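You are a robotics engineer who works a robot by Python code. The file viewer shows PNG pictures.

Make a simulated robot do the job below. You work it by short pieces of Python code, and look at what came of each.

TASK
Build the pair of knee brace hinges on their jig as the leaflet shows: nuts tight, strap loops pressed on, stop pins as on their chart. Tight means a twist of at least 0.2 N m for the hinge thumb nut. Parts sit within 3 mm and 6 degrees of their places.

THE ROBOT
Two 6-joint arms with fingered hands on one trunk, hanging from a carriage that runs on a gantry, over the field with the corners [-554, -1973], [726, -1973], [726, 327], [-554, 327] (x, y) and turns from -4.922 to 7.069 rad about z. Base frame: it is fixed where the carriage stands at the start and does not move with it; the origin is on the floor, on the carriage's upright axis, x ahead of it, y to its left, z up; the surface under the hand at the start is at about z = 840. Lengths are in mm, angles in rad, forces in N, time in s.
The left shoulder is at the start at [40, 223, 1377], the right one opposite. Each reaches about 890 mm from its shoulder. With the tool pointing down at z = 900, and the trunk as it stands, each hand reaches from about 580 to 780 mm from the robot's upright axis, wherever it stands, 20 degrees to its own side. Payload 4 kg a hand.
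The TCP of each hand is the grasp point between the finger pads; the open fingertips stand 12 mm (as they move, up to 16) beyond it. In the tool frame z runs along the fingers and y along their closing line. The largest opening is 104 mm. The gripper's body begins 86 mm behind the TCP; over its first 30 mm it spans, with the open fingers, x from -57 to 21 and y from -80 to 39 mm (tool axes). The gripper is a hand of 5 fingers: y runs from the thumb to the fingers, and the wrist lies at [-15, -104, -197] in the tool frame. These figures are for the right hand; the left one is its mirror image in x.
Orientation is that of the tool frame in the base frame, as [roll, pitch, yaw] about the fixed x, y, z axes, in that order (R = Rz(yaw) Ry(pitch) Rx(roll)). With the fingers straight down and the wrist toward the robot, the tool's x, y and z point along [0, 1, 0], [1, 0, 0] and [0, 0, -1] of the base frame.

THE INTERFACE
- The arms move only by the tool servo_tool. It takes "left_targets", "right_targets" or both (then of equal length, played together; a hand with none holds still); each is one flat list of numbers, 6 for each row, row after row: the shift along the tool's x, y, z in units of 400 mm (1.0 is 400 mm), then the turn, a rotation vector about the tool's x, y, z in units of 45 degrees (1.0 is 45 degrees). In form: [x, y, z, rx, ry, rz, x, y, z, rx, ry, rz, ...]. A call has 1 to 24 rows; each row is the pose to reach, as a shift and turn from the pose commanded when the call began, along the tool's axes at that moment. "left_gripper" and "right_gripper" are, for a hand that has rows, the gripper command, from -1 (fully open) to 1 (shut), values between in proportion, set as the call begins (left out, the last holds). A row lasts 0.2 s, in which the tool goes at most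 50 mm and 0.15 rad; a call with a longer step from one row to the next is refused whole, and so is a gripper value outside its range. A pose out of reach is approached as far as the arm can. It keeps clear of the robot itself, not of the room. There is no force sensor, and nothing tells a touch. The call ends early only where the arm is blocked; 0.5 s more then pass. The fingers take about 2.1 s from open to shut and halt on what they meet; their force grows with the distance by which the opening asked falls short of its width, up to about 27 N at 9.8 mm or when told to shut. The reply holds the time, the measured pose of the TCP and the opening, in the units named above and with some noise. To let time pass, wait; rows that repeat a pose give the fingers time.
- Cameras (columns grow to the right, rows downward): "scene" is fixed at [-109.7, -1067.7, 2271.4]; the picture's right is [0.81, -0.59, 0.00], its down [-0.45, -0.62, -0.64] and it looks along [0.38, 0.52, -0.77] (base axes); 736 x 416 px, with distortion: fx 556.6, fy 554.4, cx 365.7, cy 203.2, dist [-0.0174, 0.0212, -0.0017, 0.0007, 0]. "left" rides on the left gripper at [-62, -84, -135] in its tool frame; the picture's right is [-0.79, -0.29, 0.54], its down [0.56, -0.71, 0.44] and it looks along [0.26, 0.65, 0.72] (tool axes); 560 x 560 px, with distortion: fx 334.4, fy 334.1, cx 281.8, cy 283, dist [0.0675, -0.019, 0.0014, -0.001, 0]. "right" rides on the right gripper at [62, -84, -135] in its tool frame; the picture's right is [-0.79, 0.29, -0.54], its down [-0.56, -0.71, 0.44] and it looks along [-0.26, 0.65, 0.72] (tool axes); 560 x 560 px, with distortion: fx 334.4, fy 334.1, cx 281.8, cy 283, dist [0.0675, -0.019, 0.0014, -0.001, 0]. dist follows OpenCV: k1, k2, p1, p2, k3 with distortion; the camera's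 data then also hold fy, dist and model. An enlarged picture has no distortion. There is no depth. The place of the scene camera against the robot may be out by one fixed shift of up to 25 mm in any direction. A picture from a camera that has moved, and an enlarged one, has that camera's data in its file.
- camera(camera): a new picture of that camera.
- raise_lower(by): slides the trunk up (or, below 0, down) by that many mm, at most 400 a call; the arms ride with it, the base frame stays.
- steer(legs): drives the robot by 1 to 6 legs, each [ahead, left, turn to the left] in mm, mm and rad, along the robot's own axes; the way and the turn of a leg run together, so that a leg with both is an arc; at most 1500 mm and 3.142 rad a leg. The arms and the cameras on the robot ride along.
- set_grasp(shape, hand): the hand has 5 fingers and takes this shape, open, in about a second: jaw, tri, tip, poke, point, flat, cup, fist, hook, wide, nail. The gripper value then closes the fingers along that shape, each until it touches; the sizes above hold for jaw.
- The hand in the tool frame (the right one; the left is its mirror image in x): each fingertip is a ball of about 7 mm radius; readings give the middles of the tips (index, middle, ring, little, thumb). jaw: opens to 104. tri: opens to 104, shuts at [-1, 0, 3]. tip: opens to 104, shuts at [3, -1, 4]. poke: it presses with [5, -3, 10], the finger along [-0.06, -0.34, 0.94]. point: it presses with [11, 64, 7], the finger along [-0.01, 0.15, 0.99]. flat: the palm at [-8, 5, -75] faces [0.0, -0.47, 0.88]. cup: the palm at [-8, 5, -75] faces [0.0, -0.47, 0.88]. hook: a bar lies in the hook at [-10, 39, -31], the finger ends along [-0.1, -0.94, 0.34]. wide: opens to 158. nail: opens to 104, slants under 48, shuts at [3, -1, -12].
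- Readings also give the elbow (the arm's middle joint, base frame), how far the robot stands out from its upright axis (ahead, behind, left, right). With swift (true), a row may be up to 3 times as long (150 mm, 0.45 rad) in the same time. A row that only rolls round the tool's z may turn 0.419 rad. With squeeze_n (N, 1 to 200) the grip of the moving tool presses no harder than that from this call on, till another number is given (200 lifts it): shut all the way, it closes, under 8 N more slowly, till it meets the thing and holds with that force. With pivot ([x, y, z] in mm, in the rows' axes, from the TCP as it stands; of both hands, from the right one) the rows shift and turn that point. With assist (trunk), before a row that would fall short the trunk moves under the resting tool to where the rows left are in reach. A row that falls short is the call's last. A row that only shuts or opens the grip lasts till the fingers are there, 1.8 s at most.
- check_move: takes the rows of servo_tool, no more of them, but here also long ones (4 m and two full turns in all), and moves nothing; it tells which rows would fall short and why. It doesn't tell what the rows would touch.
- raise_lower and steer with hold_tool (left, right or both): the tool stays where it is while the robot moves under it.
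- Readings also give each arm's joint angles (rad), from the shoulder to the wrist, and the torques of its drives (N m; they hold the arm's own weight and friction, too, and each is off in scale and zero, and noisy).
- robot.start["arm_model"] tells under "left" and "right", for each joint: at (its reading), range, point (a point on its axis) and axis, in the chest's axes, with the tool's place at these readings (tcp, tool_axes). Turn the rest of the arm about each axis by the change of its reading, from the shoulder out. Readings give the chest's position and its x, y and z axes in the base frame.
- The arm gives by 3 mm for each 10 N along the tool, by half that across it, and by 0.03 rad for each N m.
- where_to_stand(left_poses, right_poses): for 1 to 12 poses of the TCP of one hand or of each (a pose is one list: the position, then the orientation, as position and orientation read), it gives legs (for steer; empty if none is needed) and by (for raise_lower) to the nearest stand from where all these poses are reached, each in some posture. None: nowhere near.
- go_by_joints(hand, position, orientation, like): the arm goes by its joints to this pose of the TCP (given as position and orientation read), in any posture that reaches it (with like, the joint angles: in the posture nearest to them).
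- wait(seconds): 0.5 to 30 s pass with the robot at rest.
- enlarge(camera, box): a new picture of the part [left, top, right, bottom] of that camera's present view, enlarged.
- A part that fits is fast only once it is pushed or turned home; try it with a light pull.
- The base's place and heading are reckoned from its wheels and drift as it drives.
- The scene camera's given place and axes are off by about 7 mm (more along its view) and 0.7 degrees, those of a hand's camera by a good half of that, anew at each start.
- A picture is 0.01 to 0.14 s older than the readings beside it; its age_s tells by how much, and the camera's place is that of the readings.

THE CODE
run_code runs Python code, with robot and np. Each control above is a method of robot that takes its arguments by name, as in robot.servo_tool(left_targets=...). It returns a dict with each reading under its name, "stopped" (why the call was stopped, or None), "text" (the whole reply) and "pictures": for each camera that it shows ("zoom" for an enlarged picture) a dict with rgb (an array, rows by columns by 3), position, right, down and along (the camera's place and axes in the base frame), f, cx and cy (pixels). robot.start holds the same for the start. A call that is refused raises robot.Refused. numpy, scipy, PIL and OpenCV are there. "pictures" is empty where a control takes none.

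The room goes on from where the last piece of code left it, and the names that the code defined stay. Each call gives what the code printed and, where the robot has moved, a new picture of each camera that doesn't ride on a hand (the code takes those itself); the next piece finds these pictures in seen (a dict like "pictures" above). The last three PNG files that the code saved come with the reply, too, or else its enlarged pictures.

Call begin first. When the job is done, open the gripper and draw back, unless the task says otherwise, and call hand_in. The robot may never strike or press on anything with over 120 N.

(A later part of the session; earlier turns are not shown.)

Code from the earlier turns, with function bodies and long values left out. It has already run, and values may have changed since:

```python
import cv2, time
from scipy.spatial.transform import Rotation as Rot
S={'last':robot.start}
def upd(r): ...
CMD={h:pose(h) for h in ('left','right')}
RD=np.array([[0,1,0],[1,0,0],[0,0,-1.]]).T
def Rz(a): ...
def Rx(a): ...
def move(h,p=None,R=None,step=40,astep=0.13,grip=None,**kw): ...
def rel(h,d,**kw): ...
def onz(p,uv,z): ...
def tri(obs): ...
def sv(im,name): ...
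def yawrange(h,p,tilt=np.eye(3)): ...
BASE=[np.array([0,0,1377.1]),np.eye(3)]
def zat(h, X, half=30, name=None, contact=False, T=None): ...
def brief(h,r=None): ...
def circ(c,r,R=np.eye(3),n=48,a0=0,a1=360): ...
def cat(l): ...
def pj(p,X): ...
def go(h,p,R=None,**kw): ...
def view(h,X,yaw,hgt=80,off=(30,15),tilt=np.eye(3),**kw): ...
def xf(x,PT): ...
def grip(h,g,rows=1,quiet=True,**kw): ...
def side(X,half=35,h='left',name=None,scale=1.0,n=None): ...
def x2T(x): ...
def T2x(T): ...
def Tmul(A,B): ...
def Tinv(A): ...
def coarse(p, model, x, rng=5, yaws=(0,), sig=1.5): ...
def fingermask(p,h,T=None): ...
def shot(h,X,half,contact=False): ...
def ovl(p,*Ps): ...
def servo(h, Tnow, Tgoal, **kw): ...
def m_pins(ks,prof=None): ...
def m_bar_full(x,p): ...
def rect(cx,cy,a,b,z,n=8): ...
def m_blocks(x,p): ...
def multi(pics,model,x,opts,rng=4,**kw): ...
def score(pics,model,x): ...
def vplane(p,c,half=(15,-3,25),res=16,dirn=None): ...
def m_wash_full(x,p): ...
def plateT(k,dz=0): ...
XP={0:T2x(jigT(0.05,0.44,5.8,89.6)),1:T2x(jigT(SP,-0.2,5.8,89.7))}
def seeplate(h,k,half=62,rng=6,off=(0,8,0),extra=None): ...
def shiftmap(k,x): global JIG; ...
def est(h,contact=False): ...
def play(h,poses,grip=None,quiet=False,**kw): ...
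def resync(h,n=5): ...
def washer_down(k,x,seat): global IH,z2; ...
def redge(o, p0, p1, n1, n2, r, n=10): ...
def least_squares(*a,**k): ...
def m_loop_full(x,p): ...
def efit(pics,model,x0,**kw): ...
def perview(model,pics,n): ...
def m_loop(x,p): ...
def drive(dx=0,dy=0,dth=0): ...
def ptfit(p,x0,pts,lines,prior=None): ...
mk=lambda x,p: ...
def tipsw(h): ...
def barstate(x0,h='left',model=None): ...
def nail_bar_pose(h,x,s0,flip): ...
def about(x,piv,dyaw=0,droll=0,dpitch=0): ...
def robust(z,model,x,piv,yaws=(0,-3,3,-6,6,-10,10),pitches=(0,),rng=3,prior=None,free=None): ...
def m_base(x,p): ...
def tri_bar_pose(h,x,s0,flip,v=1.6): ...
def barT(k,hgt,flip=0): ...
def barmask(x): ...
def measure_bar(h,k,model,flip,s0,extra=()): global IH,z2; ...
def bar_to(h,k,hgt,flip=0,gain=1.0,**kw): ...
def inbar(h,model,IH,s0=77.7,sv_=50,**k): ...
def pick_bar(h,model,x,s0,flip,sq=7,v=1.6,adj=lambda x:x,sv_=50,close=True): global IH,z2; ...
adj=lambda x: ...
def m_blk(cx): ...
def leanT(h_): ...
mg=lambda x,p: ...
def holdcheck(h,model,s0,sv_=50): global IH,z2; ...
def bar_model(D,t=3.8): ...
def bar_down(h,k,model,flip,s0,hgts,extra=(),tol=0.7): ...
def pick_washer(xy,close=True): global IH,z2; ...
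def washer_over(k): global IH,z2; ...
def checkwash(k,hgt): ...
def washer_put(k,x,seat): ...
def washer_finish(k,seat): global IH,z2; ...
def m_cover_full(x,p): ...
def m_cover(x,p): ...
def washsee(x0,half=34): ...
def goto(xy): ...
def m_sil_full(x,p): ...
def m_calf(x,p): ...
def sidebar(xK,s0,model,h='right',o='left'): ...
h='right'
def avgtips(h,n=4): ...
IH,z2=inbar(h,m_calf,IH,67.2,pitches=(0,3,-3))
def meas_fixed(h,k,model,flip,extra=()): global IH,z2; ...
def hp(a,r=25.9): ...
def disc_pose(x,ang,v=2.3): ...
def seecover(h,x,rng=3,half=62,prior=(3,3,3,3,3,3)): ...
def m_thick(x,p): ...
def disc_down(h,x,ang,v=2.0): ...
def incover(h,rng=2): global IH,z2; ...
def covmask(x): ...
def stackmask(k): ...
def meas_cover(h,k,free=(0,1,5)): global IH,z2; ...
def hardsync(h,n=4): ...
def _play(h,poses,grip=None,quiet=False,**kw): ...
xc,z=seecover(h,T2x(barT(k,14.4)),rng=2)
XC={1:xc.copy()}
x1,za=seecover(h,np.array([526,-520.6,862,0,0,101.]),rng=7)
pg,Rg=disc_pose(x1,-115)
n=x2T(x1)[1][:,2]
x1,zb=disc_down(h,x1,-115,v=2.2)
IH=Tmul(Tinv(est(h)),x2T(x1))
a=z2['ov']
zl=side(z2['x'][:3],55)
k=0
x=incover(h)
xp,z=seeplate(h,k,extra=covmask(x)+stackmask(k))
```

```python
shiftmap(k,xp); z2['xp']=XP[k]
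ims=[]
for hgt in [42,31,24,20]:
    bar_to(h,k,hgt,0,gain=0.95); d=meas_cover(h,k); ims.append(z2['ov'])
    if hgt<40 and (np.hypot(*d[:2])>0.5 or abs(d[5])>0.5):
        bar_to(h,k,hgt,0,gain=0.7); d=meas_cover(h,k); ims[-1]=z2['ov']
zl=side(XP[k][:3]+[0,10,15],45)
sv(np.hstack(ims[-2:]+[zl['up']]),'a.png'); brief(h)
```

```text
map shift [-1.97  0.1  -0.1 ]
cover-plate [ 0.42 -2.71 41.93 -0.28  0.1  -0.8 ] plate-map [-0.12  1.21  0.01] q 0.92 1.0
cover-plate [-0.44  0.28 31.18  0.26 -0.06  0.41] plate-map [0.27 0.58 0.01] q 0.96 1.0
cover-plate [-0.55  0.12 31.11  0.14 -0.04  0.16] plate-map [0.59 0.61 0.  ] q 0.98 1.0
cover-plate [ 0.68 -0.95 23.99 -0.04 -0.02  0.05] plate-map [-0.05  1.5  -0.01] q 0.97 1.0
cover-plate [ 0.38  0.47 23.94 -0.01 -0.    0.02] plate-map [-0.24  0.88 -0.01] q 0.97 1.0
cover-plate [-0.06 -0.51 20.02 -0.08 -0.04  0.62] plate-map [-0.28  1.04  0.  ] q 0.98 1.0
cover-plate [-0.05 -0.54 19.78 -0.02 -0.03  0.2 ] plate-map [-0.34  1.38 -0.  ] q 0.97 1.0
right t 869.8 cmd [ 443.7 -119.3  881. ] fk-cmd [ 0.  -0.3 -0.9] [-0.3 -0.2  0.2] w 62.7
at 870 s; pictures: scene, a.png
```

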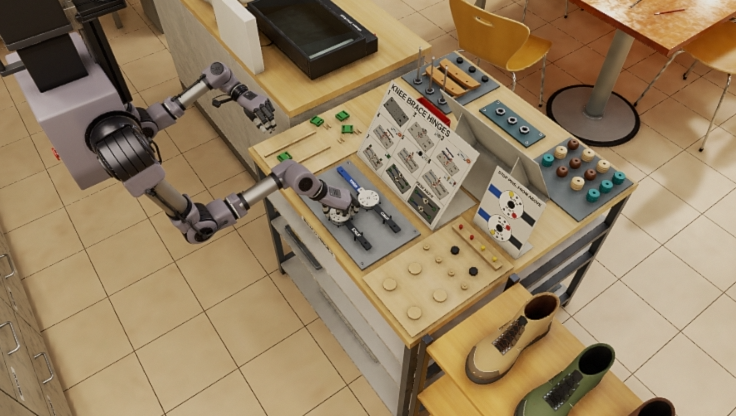

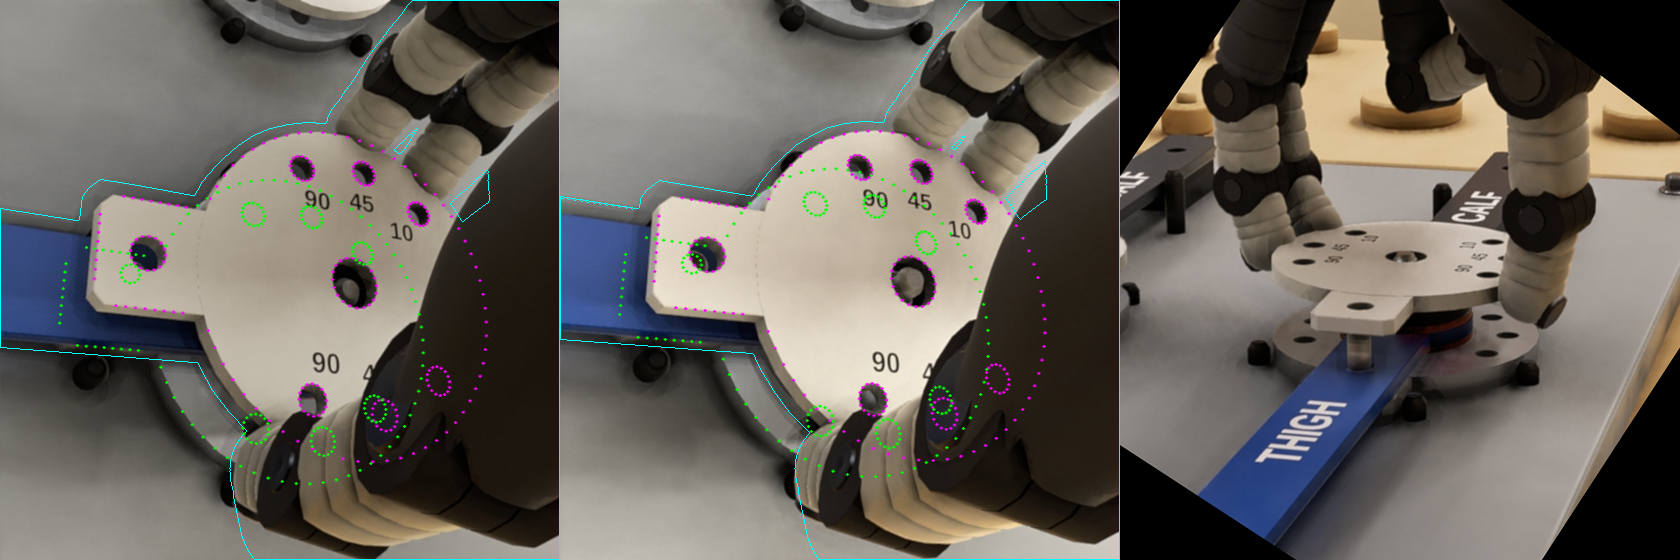

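```python
ims=[]
for dd in [[0,0.3,-1.8],[0,0,-2],[0,0,-1.5]]:
    rel(h,dd,step=1,quiet=True); upd(robot.wait(seconds=0.5)); d=meas_cover(h,k); ims.append(z2['rgb']); brief(h)
    if d[2]<14.9 or abs(d[4])>2.5: break
zl=side(XP[k][:3]+[0,10,15],45)
sv(np.hstack(ims[-2:]+[zl['up']]),'a.png'); print(S['last']['right_fingertips'])
```

```text
cover-plate [ 0.03  0.14 18.31  0.2  -0.21 -0.64] plate-map [-0.1   1.34  0.  ] q 0.99 1.0
right t 871.0 cmd [ 443.7 -119.   879.2] fk-cmd [ 0.7 -0.7 -0.3] [-0.3 -0.4  0.2] w 61.5  
cover-plate [-1.39  3.39 17.73  5.    0.61 -2.52] plate-map [-0.25 -1.54  0.  ] q 0.24 0.27
right t 872.5 cmd [ 443.7 -119.   877.2] fk-cmd [ 2.1 -0.6  4.7] [-0.4 -0.7  0.1] w 42.3  
cover-plate [ 1.57  1.61 22.67  5.    1.89 -2.11] plate-map [-1.12  0.61 -0.01] q 0.27 0.74
right t 875.3 cmd [ 443.7 -119.   875.7] fk-cmd [ 2.4 -0.8  6.9] [-0.3 -0.8  0.1] w 16.7  
[[7.9, 13.0, 2.8], [-10.1, 11.6, 1.5], [-26.7, -5.9, -62.1], [-43.4, -7.6, -67.9], [1.4, -8.8, 0.6]]
at 875 s; pictures: scene, a.png
```

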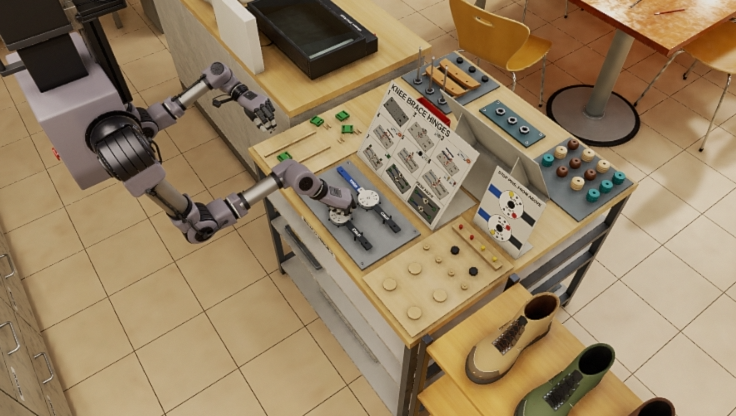

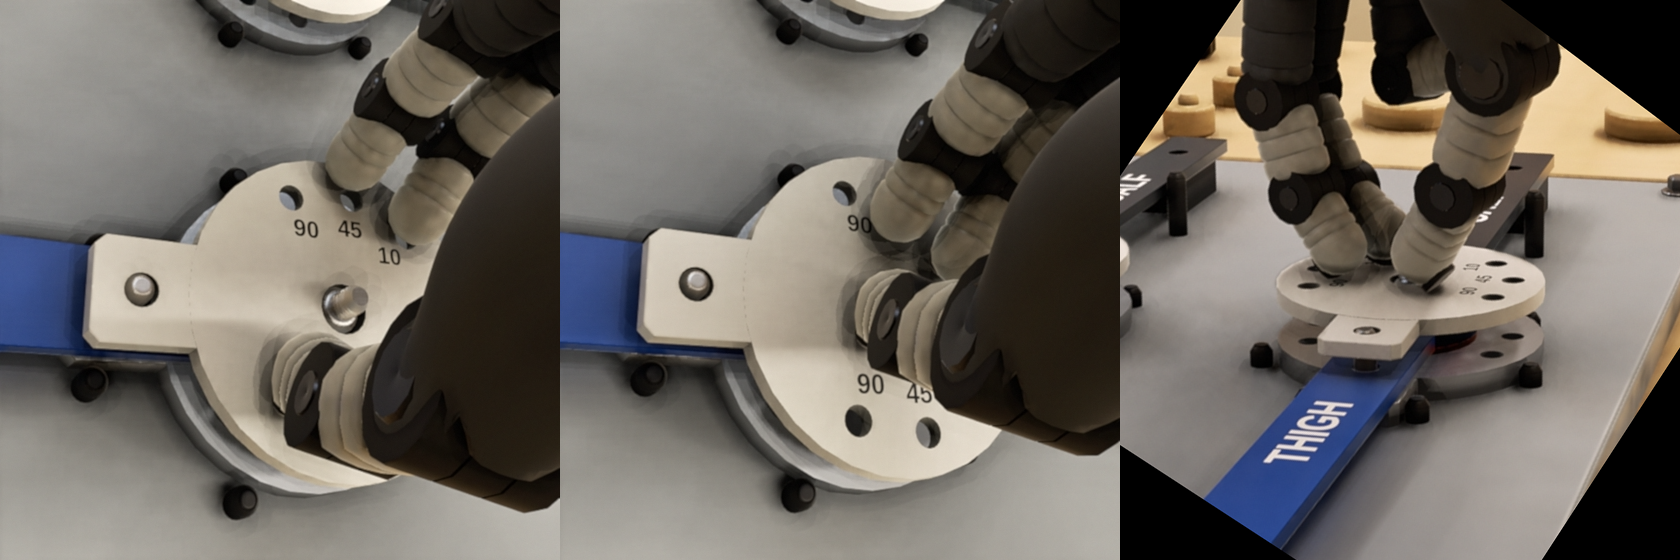

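```python
move(h,CMD[h][0]+[0,0,6.5],step=1.5,grip=0.4,quiet=True); upd(robot.wait(seconds=0.5)); brief(h); print(S['last']['right_fingertips'])
rel(h,[0,0,10],step=4,quiet=True); rel(h,[0,-10,22],quiet=True); grip(h,-0.5)
xc,z=seecover(h,T2x(barT(k,14.0)),rng=2); print((xc-XP[k]).round(2))
zl=side(XP[k][:3]+[0,10,15],45)
sv(np.hstack([z['ov'],zl['up']]),'a.png'); brief(h)
```

```text
right t 877.4 cmd [ 443.7 -119.   882.2] fk-cmd [ 0.7 -0.8  1. ] [-0.3 -0.3  0.2] w 26.5  
[[7.0, 19.2, 2.6], [-9.5, 20.3, 3.1], [-26.9, -6.7, -62.0], [-42.6, -8.6, -66.2], [0.8, -16.0, 2.6]]
fit [ 443.44 -121.35  874.24    0.22   -0.1    88.45] n 212 good 0.96 med 0.029
[-0.34  0.07 14.69  0.22 -0.1  -0.98]
right t 881.3 cmd [ 443.7 -129.   914.2] fk-cmd [-0.3 -0.6 -0.2] [-0.4 -0.3  0.1] w 80.8
at 881 s; pictures: scene, a.png
```

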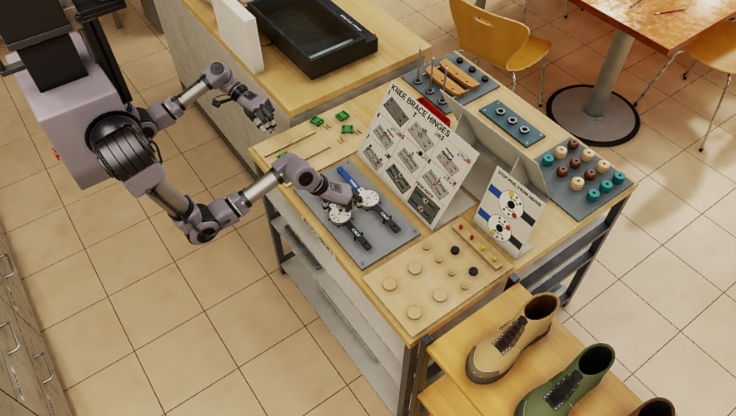

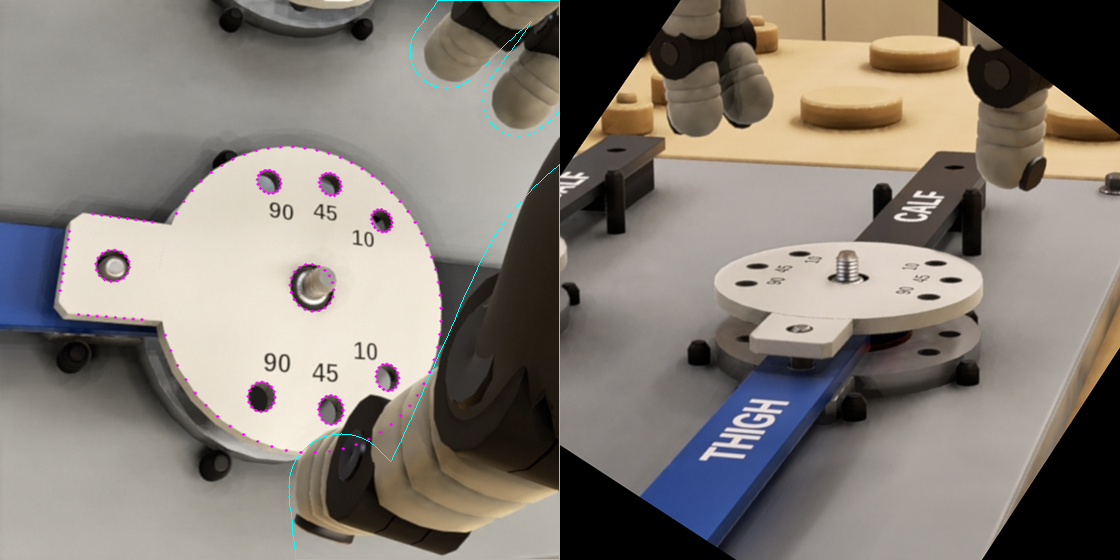

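```python
XC[0]=xc.copy()
rel(h,[0,-10,30],quiet=True)
goto([108,-120])
grip(h,0.0)
view(h,[655,-436,858],0,hgt=50,off=(25,0))
z1=zat(h,[655,-436,855],24); z3=zat(h,[720,-400,870],45)
zl=side([655,-470,855],50)
sv(np.hstack([z1['rgb'],z3['rgb'],zl['up']]),'a.png'); brief(h)
```

```text
base [ 109.1 -124.3 1377.1] 0.11
right t 889.6 cmd [ 655. -461.  908.] fk-cmd [-0.8  0.2 -0.9] [-0.6 -0.2  0.1] w 51.6
at 890 s; pictures: scene, a.png
```

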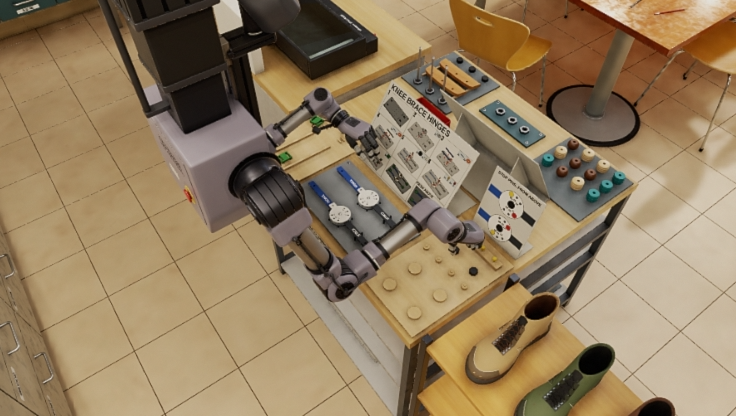

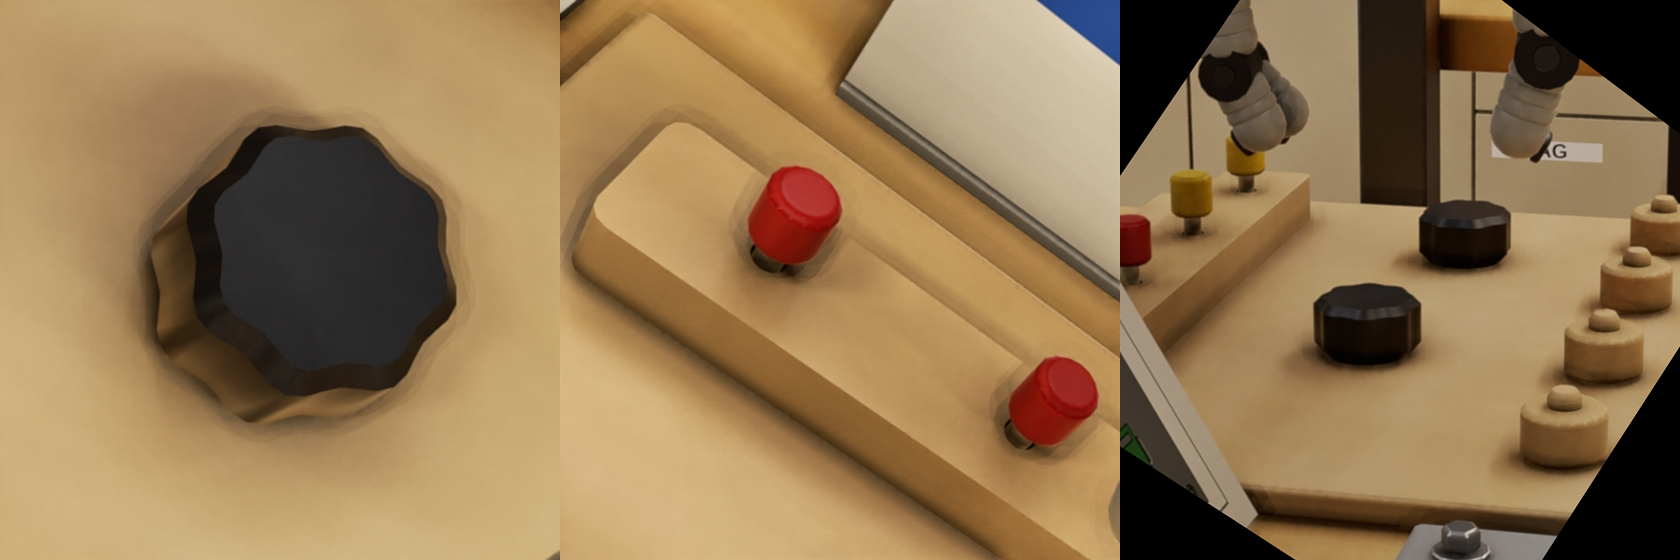

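```python
za=fingermask(z1,h)
view(h,[655,-436,858],-70,hgt=50,off=(25,0))
zb=shot(h,[655,-436,855],24)
def m_nut_full(x,p):
    R0,a,s,c_,H=x[6:11]; C,R=x2T(x[:6]); o=R.T@(p['position']-C); ao=np.arctan2(o[1],o[0])
    def ring(th,sc,z):
        r=(R0+a*np.cos(8*th))*sc; dr=-8*a*np.sin(8*th)*sc
        P=np.c_[r*np.cos(th),r*np.sin(th),0*th+z]; T=np.c_[dr*np.cos(th)-r*np.sin(th),dr*np.sin(th)+r*np.cos(th),0*th]
        return P,T/np.linalg.norm(T,axis=1)[:,None]
    return xf(x,cat([ring(np.linspace(0,2*np.pi,64,endpoint=False),s,0),ring(ao+np.radians(np.linspace(-115,115,44)),1,-c_),ring(ao+np.radians(np.linspace(-70,70,28)),1,-H)]))
ca=onz(za,(331,251),858); print(ca, [round(float(np.linalg.norm(onz(za,q,858)-ca)),2) for q in [(272,137),(357,140),(437,205),(446,292),(388,362),(305,367),(221,298),(214,210)]], np.degrees(np.arctan2(*(onz(za,(357,140),858)-ca)[1::-1])))
sv(np.hstack([za['rgb'],zb['rgb']]),'a.png')
```

```text
[ 658.879 -438.88   858.   ] [12.74, 12.2, 12.78, 12.54, 12.14, 11.87, 12.16, 12.15] 14.058403480441433
at 893 s; pictures: scene, a.png
```

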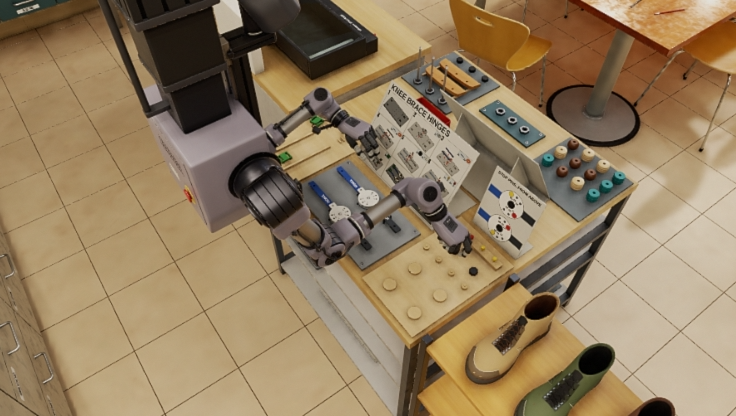

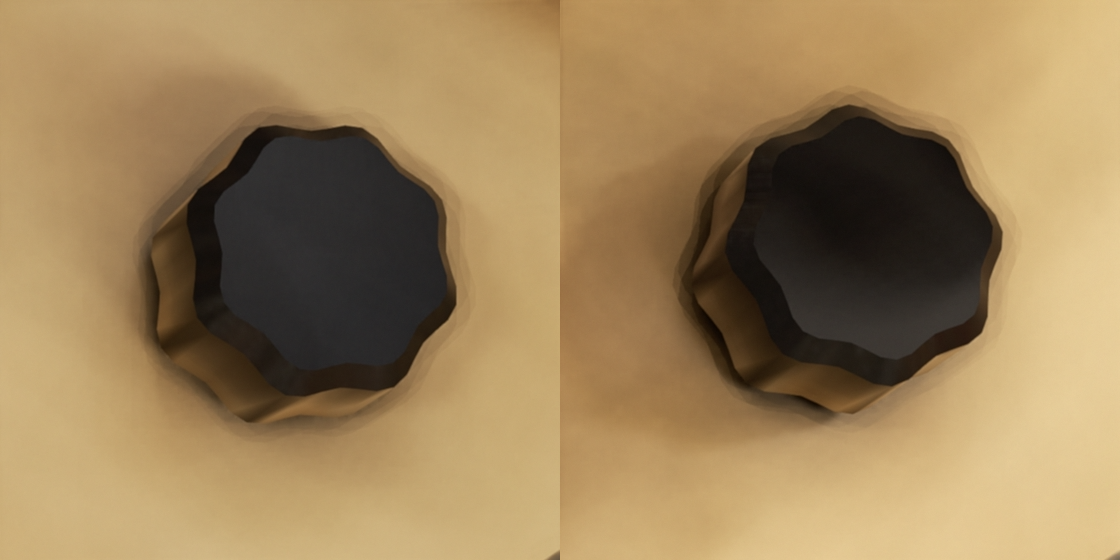

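```python
cb=onz(zb,(873-560,237),858); print(cb, tri([(za,(331,251)),(zb,(873-560,237))]))
X,_=tri([(za,(331,251)),(zb,(873-560,237))])
x0=np.r_[X,0,0,14,13.2,0.45,0.87,1.6,9.5]
xn=efit([za,zb],m_nut_full,x0,free=[0,1,2,5,6,7,8,9,10],search=(1,0.6,0.4,0.3),thr=2.0)
zl2=side(xn[:3]-[0,0,4],20)
sv(np.hstack([ovl(za,m_nut_full(xn,za)[0]),ovl(zb,m_nut_full(xn,zb)[0]),vplane(zl2,np.r_[xn[:2],846.7],half=(17.5,-10,25))]),'a.png')
```

```text
[ 655.781 -440.206  858.   ] (array([ 655.917, -437.567,  863.524]), [np.float64(0.29853285226498705), np.float64(0.2985328522648027)])
fit [ 655.71 -437.23  865.48    0.      0.     11.36   13.2     0.62    0.89    2.96   13.01] n 272 good 0.67 med 0.055
at 893 s; pictures: a.png
```

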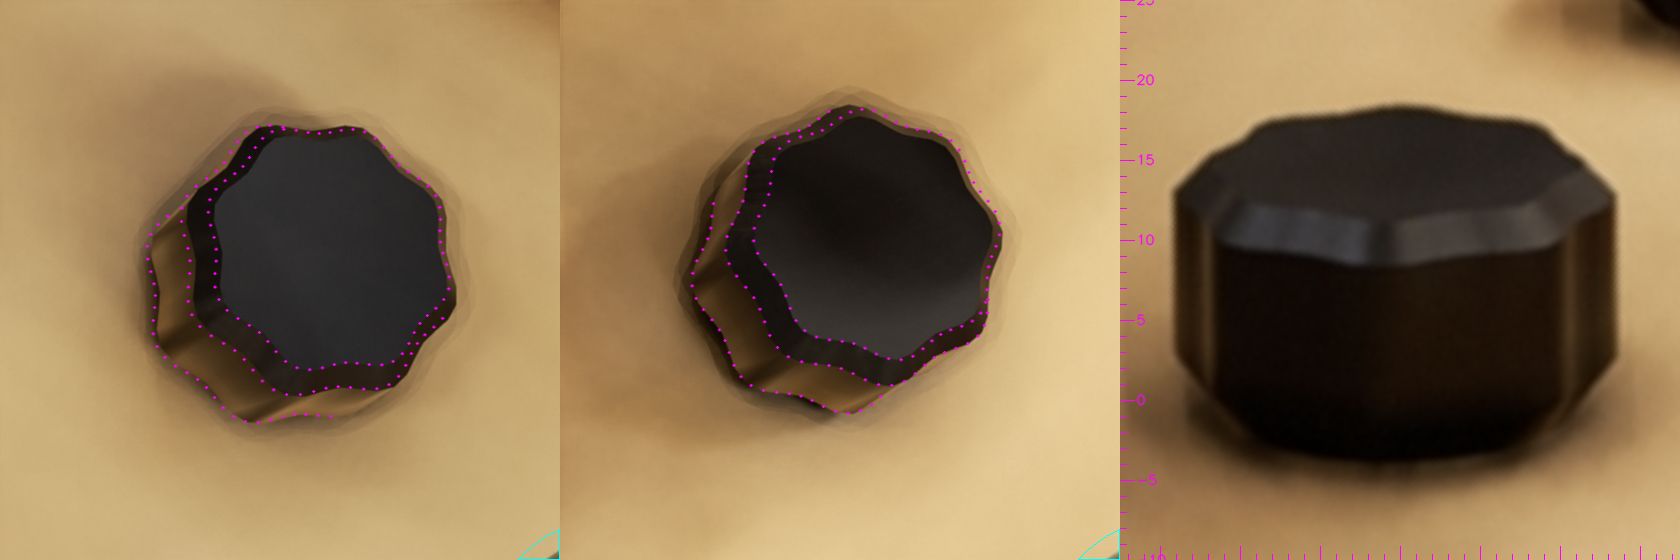

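```python
def m_nut_full(x,p):
    R0,a,s,c_,H=x[6:11]; C,R=x2T(x[:6]); o=R.T@(p['position']-C); ao=np.arctan2(o[1],o[0])
    def ring(th,sc,z):
        r=(R0+a*np.cos(8*th))*sc; dr=-8*a*np.sin(8*th)*sc
        P=np.c_[r*np.cos(th),r*np.sin(th),0*th+z]; T=np.c_[dr*np.cos(th)-r*np.sin(th),dr*np.sin(th)+r*np.cos(th),0*th]
        return P,T/np.linalg.norm(T,axis=1)[:,None]
    return xf(x,cat([ring(np.linspace(0,2*np.pi,48,endpoint=False),s,0),ring(np.linspace(0,2*np.pi,80,endpoint=False),1,-c_),ring(ao+np.radians(np.linspace(-60,60,24)),1,-H)]))
xn=efit([za,zb],m_nut_full,np.r_[X,0,0,11.4,13.3,0.6,0.86,1.8,12],free=[0,1,2,5,6,7,8,9,10],search=(0.6,0.4,0.3),thr=2.0)
sv(np.hstack([ovl(za,m_nut_full(xn,za)[0]),ovl(zb,m_nut_full(xn,zb)[0])]),'a.png')
```

```text
fit [ 655.7  -437.62  864.99    0.      0.     11.25   13.26    0.65    0.86    3.2    13.32] n 304 good 0.74 med 0.031
at 893 s; pictures: a.png
```

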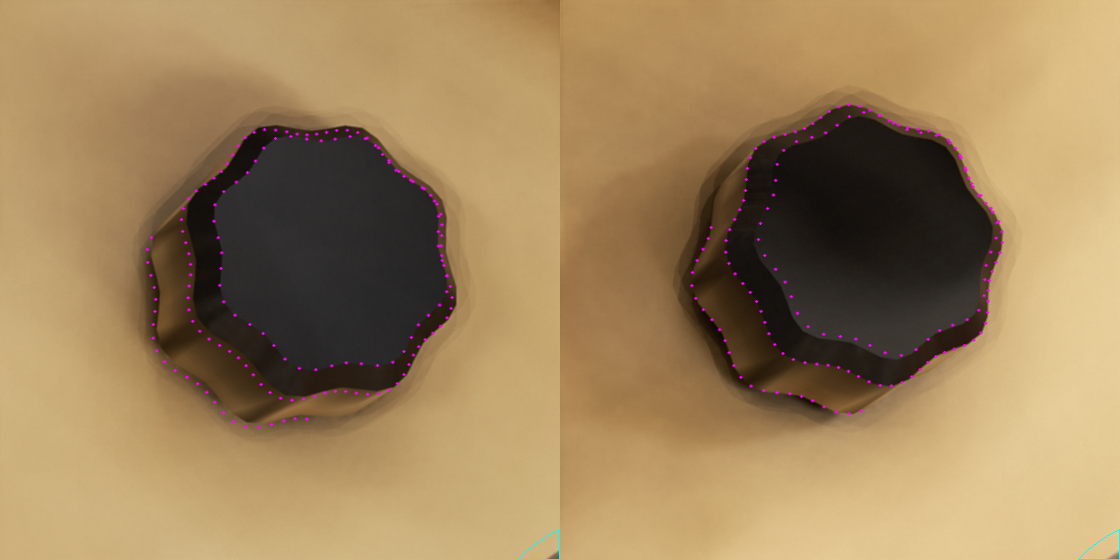

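```python
ims=[];L=[]
for z in (za,zb):
    x0=np.r_[655.8,-437.6,863.3,0,0,11.3,13.3,0.62,0.86,2.0,12.3]
    x0=coarse(z,m_nut_full,x0,rng=1.5)
    x_=efit([z],m_nut_full,x0,free=[0,1,5,6,7,8,9,10],search=(0.5,0.35,0.25),thr=2.0); L.append(x_); ims.append(ovl(z,m_nut_full(x_,z)[0]))
NT=np.mean(L,0)[6:]; print(NT)
def m_nut(x,p): return m_nut_full(np.r_[x[:6],NT],p)
sv(np.hstack(ims),'a.png')
for rx,ry in [(480,-300),(540,-300),(540,-360),(480,-360),(480,-420),(420,-420),(600,-300)]:
    print(rx,ry,yawrange(h,np.r_[BASE[0][:2]+[rx,ry],885]))
```

```text
fit [ 656.55 -437.95  863.3     0.      0.     11.28   13.35    0.66    0.86    2.03   12.19] n 152 good 0.99 med 0.025
fit [ 655.7  -437.87  863.3     0.      0.     11.31   13.3     0.65    0.86    2.     12.12] n 152 good 0.99 med 0.02
[13.323  0.654  0.859  2.016 12.156]
480 -300 None
540 -300 None
540 -360 None
480 -360 None
480 -420 None
420 -420 None
600 -300 None
at 893 s; pictures: a.png
```

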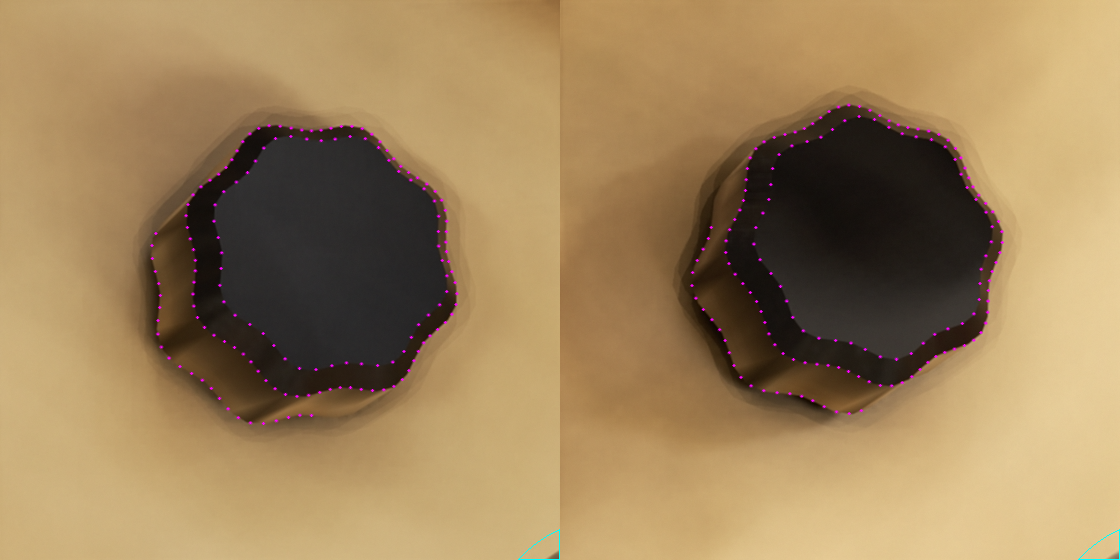

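```python
for rx,ry in [(480,-300),(540,-300),(540,-360),(480,-360),(480,-420),(420,-420),(600,-300)]:
    print(rx,ry,yawrange(h,np.array([rx,ry,885.])))
NG=np.array([-1.1,0,3.5])
def nut_pose(x,yaw,v=6.0):
    Rg=Rz(yaw)@RD@Rx(-1.0); return np.array(x[:3])-[0,0,v]-Rg@NG,Rg
def seenut(h,x,rng=2,free=(0,1,5),half=26,prior=None,yaws=(0,),contact=False,verbose=True):
    z=shot(h,np.array(x[:3])-[0,0,4],half,contact)
    x1=efit([z],m_nut,coarse(z,m_nut,x,rng=rng,yaws=yaws) if rng else x,free=list(free),search=(0.8,0.5,0.3),thr=2.0,prior=prior,verbose=verbose)
    z['ov']=ovl(z,m_nut(x1,z)[0]); z['x']=x1; return x1,z
xN=np.array([656.2,-437.9,863.3,0,0,11.3])
grip(h,0.25)
pg,Rg=nut_pose(xN,11.3)
go(h,pg+[0,0,40],Rg,quiet=True); go(h,pg+[0,0,18],Rg,quiet=True,step=10); upd(robot.wait(seconds=0.5))
xN,za=seenut(h,xN); x6,_=seenut(h,xN,free=(0,1,2,5))
zl=side(xN[:3]+[0,0,5],30)
sv(np.hstack([za['ov'],zl['up']]),'a.png'); brief(h); print(S['last']['right_fingertips'])
```

```text
480 -300 None
540 -300 None
540 -360 None
480 -360 None
480 -420 None
420 -420 None
600 -300 None
fit [ 656.35 -437.8   863.3     0.      0.     11.22] n 135 good 0.95 med 0.031
fit [ 656.43 -437.83  863.17    0.      0.     11.18] n 135 good 0.96 med 0.032
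right t 898.8 cmd [ 655.9 -436.8  878.8] fk-cmd [-0.7  0.  -0.7] [-0.3 -0.3  0.1] w 40.6  
[[8.0, 27.4, 4.1], [-9.2, 26.6, 3.7], [-25.3, -7.2, -55.2], [-42.8, -9.5, -62.0], [0.1, -26.8, 3.6]]
at 899 s; pictures: scene, a.png
```

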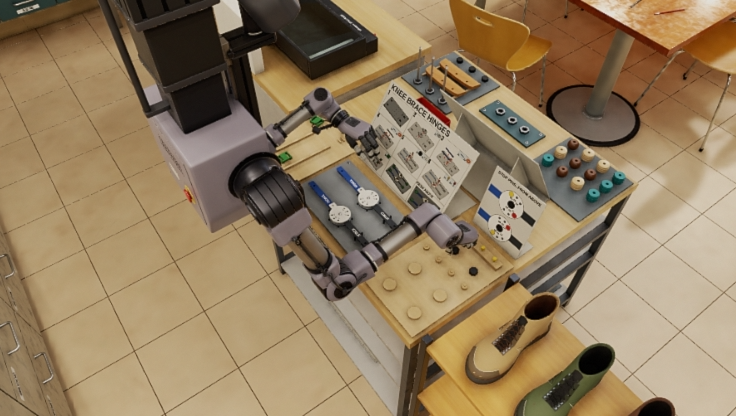

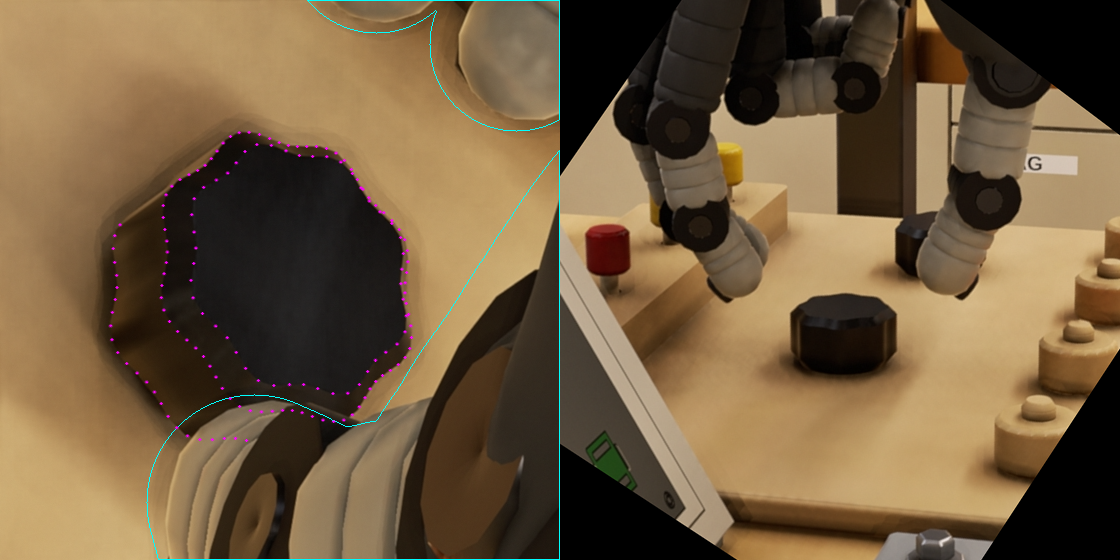

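```python
def innut(h,free=(0,1,2,3,4,5),rng=1.5,prior=(2,2,0.7,2,2,5)):
    global IH,z2
    x=T2x(Tmul(est(h),IH)); x1,z=seenut(h,x,rng=rng,free=free,prior=prior)
    IH2=Tmul(Tinv(z['T']),x2T(x1)); t=(tipsw(h)-x1[:3])@x2T(x1)[1]
    print('IH',IH2[0].round(2),'change',(IH2[0]-IH[0]).round(2),np.degrees(Rot.from_matrix(IH2[1]@IH[1].T).as_rotvec()).round(2),'tips r',np.hypot(t[:,0],t[:,1]).round(1),'z',t[:,2].round(1),'w',S['last'][h+'_width'])
    IH=IH2; z2=z; return x1
pg,Rg=nut_pose(xN,11.3)
move(h,pg,Rg,quiet=True,step=5); upd(robot.wait(seconds=0.5)); brief(h)
xN,za=seenut(h,xN)
grip(h,1.0,squeeze_n=10,quiet=False); brief(h)
IH=Tmul(Tinv(est(h)),x2T(xN)); innut(h); a=z2['ov']
rel(h,[0,0,12],step=3,quiet=True); upd(robot.wait(seconds=0.5)); innut(h)
zl=side(z2['x'][:3]-[0,0,5],30)
sv(np.hstack([a,z2['ov'],zl['up']]),'a.png')
```

```text
right t 900.6 cmd [ 656.1 -436.7  860.8] fk-cmd [ 0.2  0.5 -0. ] [-0.3 -0.2  0.1] w 38.7  
fit [ 654.84 -437.36  863.3     0.      0.     11.17] n 119 good 0.9 med 0.048
grip 1.0 w 14.7 [[7.3, 14.8, 3.3], [-10.0, 13.8, 3.6], [-26.7, -5.0, -65.0], [-42.4, -7.7, -70.5], [-0.3, -20.6, 3.2]]
right t 903.6 cmd [ 656.1 -436.7  860.8] fk-cmd [-1.1 -0.4 -0.3] [-0.3 -0.   0.1] w 14.7  
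fit [ 654.08 -438.21  863.26   -0.3     0.18   13.4 ] n 47 good 0.81 med 0.043
IH [-1.03 -2.03 -2.55] change [-0.69 -0.92  0.02] [ 0.18 -0.26 -2.23] tips r [18.9 18.3 18.5] z [-5.5 -5.9 -6.1] w 14.7
fit [ 654.37 -437.86  875.07   -0.55    0.05   14.08] n 48 good 0.79 med 0.044
IH [-0.91 -1.68 -2.48] change [0.11 0.35 0.07] [-0.1  -0.24 -0.68] tips r [19.1 18.  18.8] z [-6.9 -5.9 -6. ] w 14.5
at 905 s; pictures: scene, a.png
```

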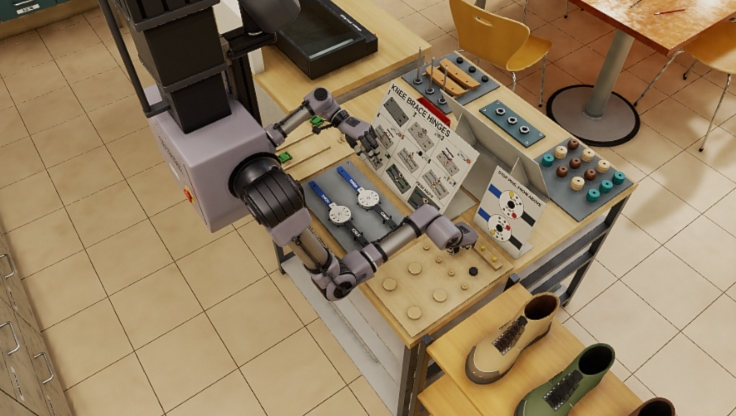

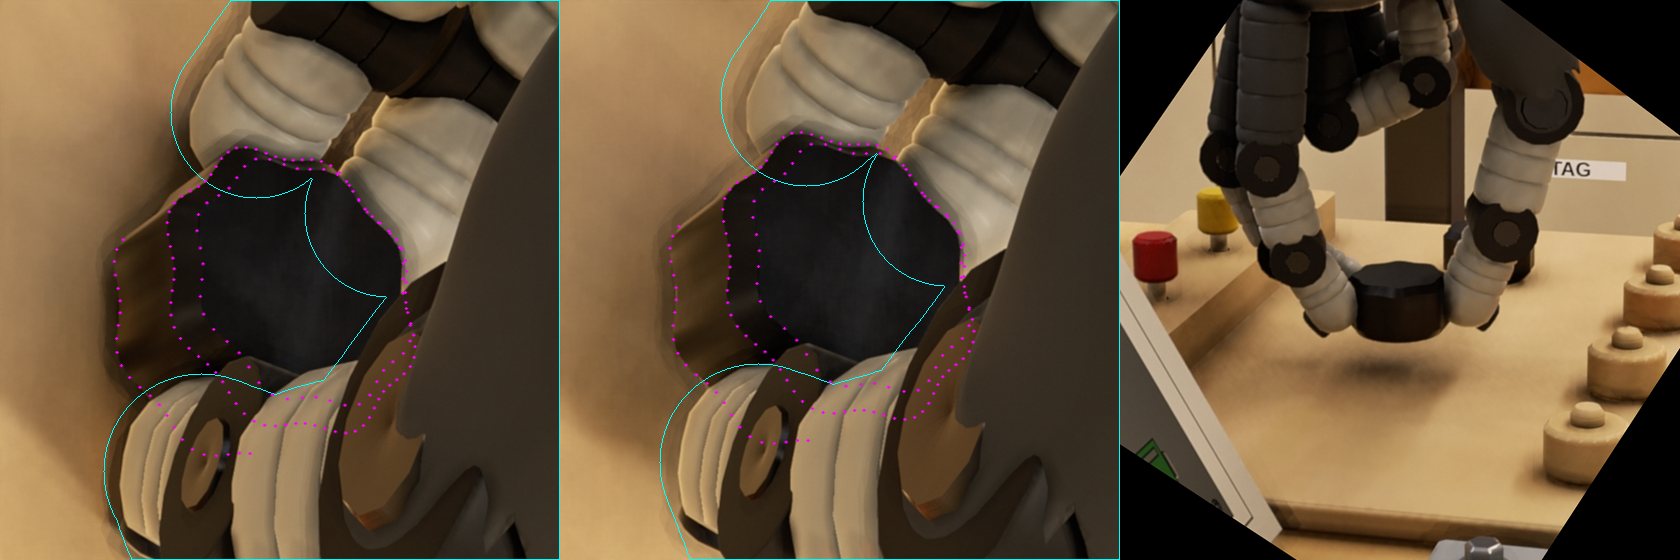

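```python
rel(h,[0,0,40],step=10,quiet=True)
for rx,ry in [(480,-300),(540,-300),(540,-360),(480,-360),(480,-420),(420,-420),(600,-300)]:
    print(rx,ry,yawrange(h,np.array([rx,ry,885.-1377])))
```

```text
480 -300 ([-120, 110], 67, 149)
540 -300 ([-150, 120], 127, 158)
540 -360 ([-150, 100], 126, 168)
480 -360 ([-130, 110], 63, 162)
480 -420 ([-140, 120], 61, 185)
420 -420 ([-120, 110], -2, 207)
600 -300 ([-110, 80], 186, 179)
at 906 s; pictures: scene
```

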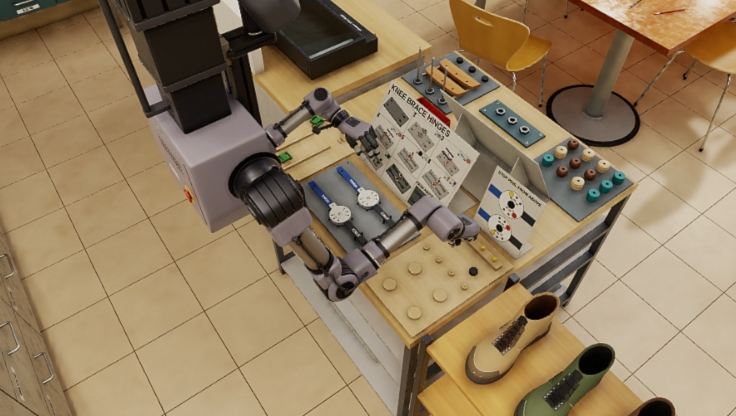

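```python
def thumbmask(p,h):
    T=p['T']; ft=np.array(S['last'][h+'_fingertips']); m=np.full(p['rgb'].shape[:2],255,np.uint8); sg=1 if h=='right' else -1
    t=ft[4]; pts=[t,t+[0,-10,-17],t+[0,-17,-42],np.array([-8*sg,-42,-70])]; rs=[8.5,11.5,13,30]
    for (a,ra),(b,rb) in zip(zip(pts,rs),zip(pts[1:],rs[1:])):
        for t in np.linspace(0,1,12):
            X=T[0]+T[1]@(np.array(a)*(1-t)+np.array(b)*t); d=(X-p['position'])@p['along']; u=pj(p,X)[0]
            cv2.circle(m,(int(u[0]),int(u[1])),int((ra*(1-t)+rb*t)*p['f']/d),0,-1)
    q=dict(p); q['mask']=m; return q
def seenut(h,x,rng=2,free=(0,1,5),half=26,prior=None,yaws=(0,),contact=False,verbose=True,z=None):
    z=thumbmask(z or shot(h,np.array(x[:3])-[0,0,4],half,contact),h)
    x1=efit([z],m_nut,coarse(z,m_nut,x,rng=rng,yaws=yaws) if rng else x,free=list(free),search=(0.8,0.5,0.3),thr=2.0,prior=prior,verbose=verbose)
    z['ov']=ovl(z,m_nut(x1,z)[0]); z['x']=x1; return x1,z
go(h,np.r_[BASE[0][:2]+[530,-360],915],Rz(0)@RD@Rx(-1),quiet=True,step=15)
goto([26,BASE[0][1]]); goto([26,215])
k=1; x=innut(h); a=z2['ov']
xc,z=seecover(h,T2x(barT(k,14.2)),rng=5); print(xc-XP[k])
sv(np.hstack([a,z['ov']]),'a.png'); brief(h)
```

```text
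base [  26.7 -122.5 1377.1] 0.11
base [  26.5  212.3 1377.1] 0.11
fit [ 555.08 -148.58  916.53   -0.98    0.57    0.31] n 93 good 0.9 med 0.033
IH [-0.86 -1.29 -1.67] change [0.06 0.4  0.82] [ 0.54 -0.46  2.47] tips r [18.8 17.7 18.9] z [-5.9 -5.  -5.2] w 15.1
fit [ 557.14 -123.22  874.92    0.31   -0.27   88.88] n 211 good 0.92 med 0.04
[ 3.123  0.065 15.192  0.311 -0.27  -0.052]
right t 912.5 cmd [ 556.5 -147.7  915. ] fk-cmd [-0.7 -0.2 -0.7] [-0.5 -0.4  0.2] w 15.1
at 912 s; pictures: scene, a.png
```

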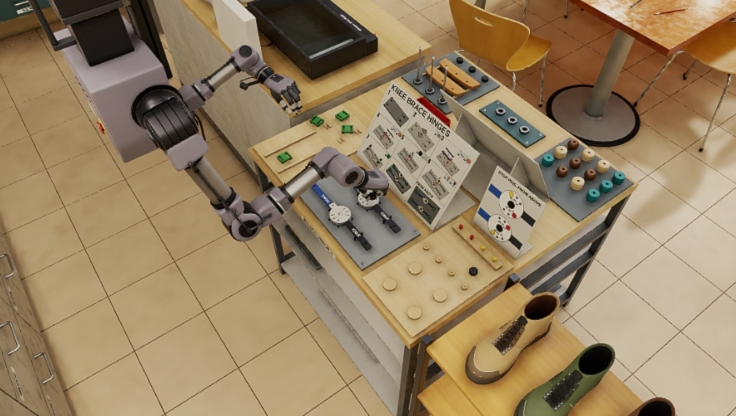

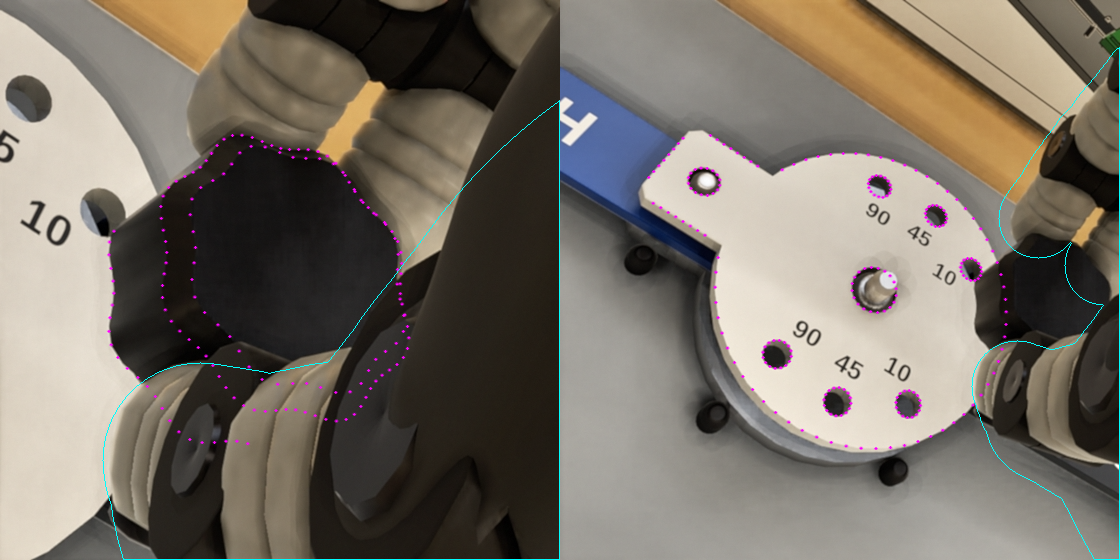

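```python
XC[k]=xc.copy(); XC[k][3:5]=0
def nutmask(x): return [np.vstack([circ(x[:3],15.5)[0],circ(x[:3]-[0,0,14.5],15.5)[0]])]
def meas_nut(h,k,contact=False,zfix=None,verbose=True,half=50):
    global IH,z2
    T=est(h,contact); x=T2x(Tmul(T,IH)); z=shot(h,x[:3]+T[1]@[12,-4,12],half,contact)
    zq=dict(z); zq['mask']=z['mask'].copy()
    for P in nutmask(x): cv2.fillConvexPoly(zq['mask'],cv2.convexHull(pj(z,P).astype(np.int32)),0)
    xc=efit([zq],m_cover,coarse(zq,m_cover,XC[k],rng=2),free=[0,1,2,5],search=(1.0,0.6,0.4),prior=[3,3,1,1,1,1],verbose=False); qc=S['q']
    xn,zn=seenut(h,x,rng=1.5,free=(0,1,3,4,5),prior=(3,3,1,1,1,10),verbose=False,z=z); qn=S['q']
    z['x']=xn; z['xc']=xc; z['ov']=ovl(zq,m_nut(xn,z)[0],m_cover(xc,z)[0]); z2=z
    d=xn-xc; d[5]=xn[5]
    if verbose: print('nut-cover',d.round(2),'cover-map',(xc-XC[k])[[0,1,2,5]].round(2),'q',round(qn,2),round(qc,2))
    return d
IH=(np.array([-0.47,-1.8,-2.5]),IH[1])
x=T2x(Tmul(est(h),IH))
rel(h,np.r_[XC[k][:2]-x[:2],XC[k][2]+30-x[2]],quiet=True,step=8); upd(robot.wait(seconds=0.5))
d=meas_nut(h,k)
rel(h,[-d[0],-d[1],24-d[2]],quiet=True,step=3); upd(robot.wait(seconds=0.5))
d=meas_nut(h,k)
zl=side(XC[k][:3]+[0,0,10],30)
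xl=efit([zl],m_cover,coarse(zl,m_cover,XC[k],rng=7),free=[0,2],search=(1.0,0.6,0.4))
sv(np.hstack([z2['ov'],ovl(zl,m_cover(xl,zl)[0],m_nut(z2['x']+xl-z2['xc'],zl)[0]),vplane(zl,xl[:3],half=(17.5,-5,30))]),'a.png')
```

```text
nut-cover [ 0.38 -1.67 30.3  -0.87  0.95  1.35] cover-map [-0.44  1.16 -0.46 -0.04] q 0.82 0.98
nut-cover [-0.26 -0.17 23.64 -0.86  1.01  1.43] cover-map [-0.19  1.34 -0.11 -0.02] q 0.79 0.98
fit [ 554.72 -110.95  874.99    0.      0.     88.88] n 216 good 0.6 med 0.17
at 916 s; pictures: scene, a.png
```

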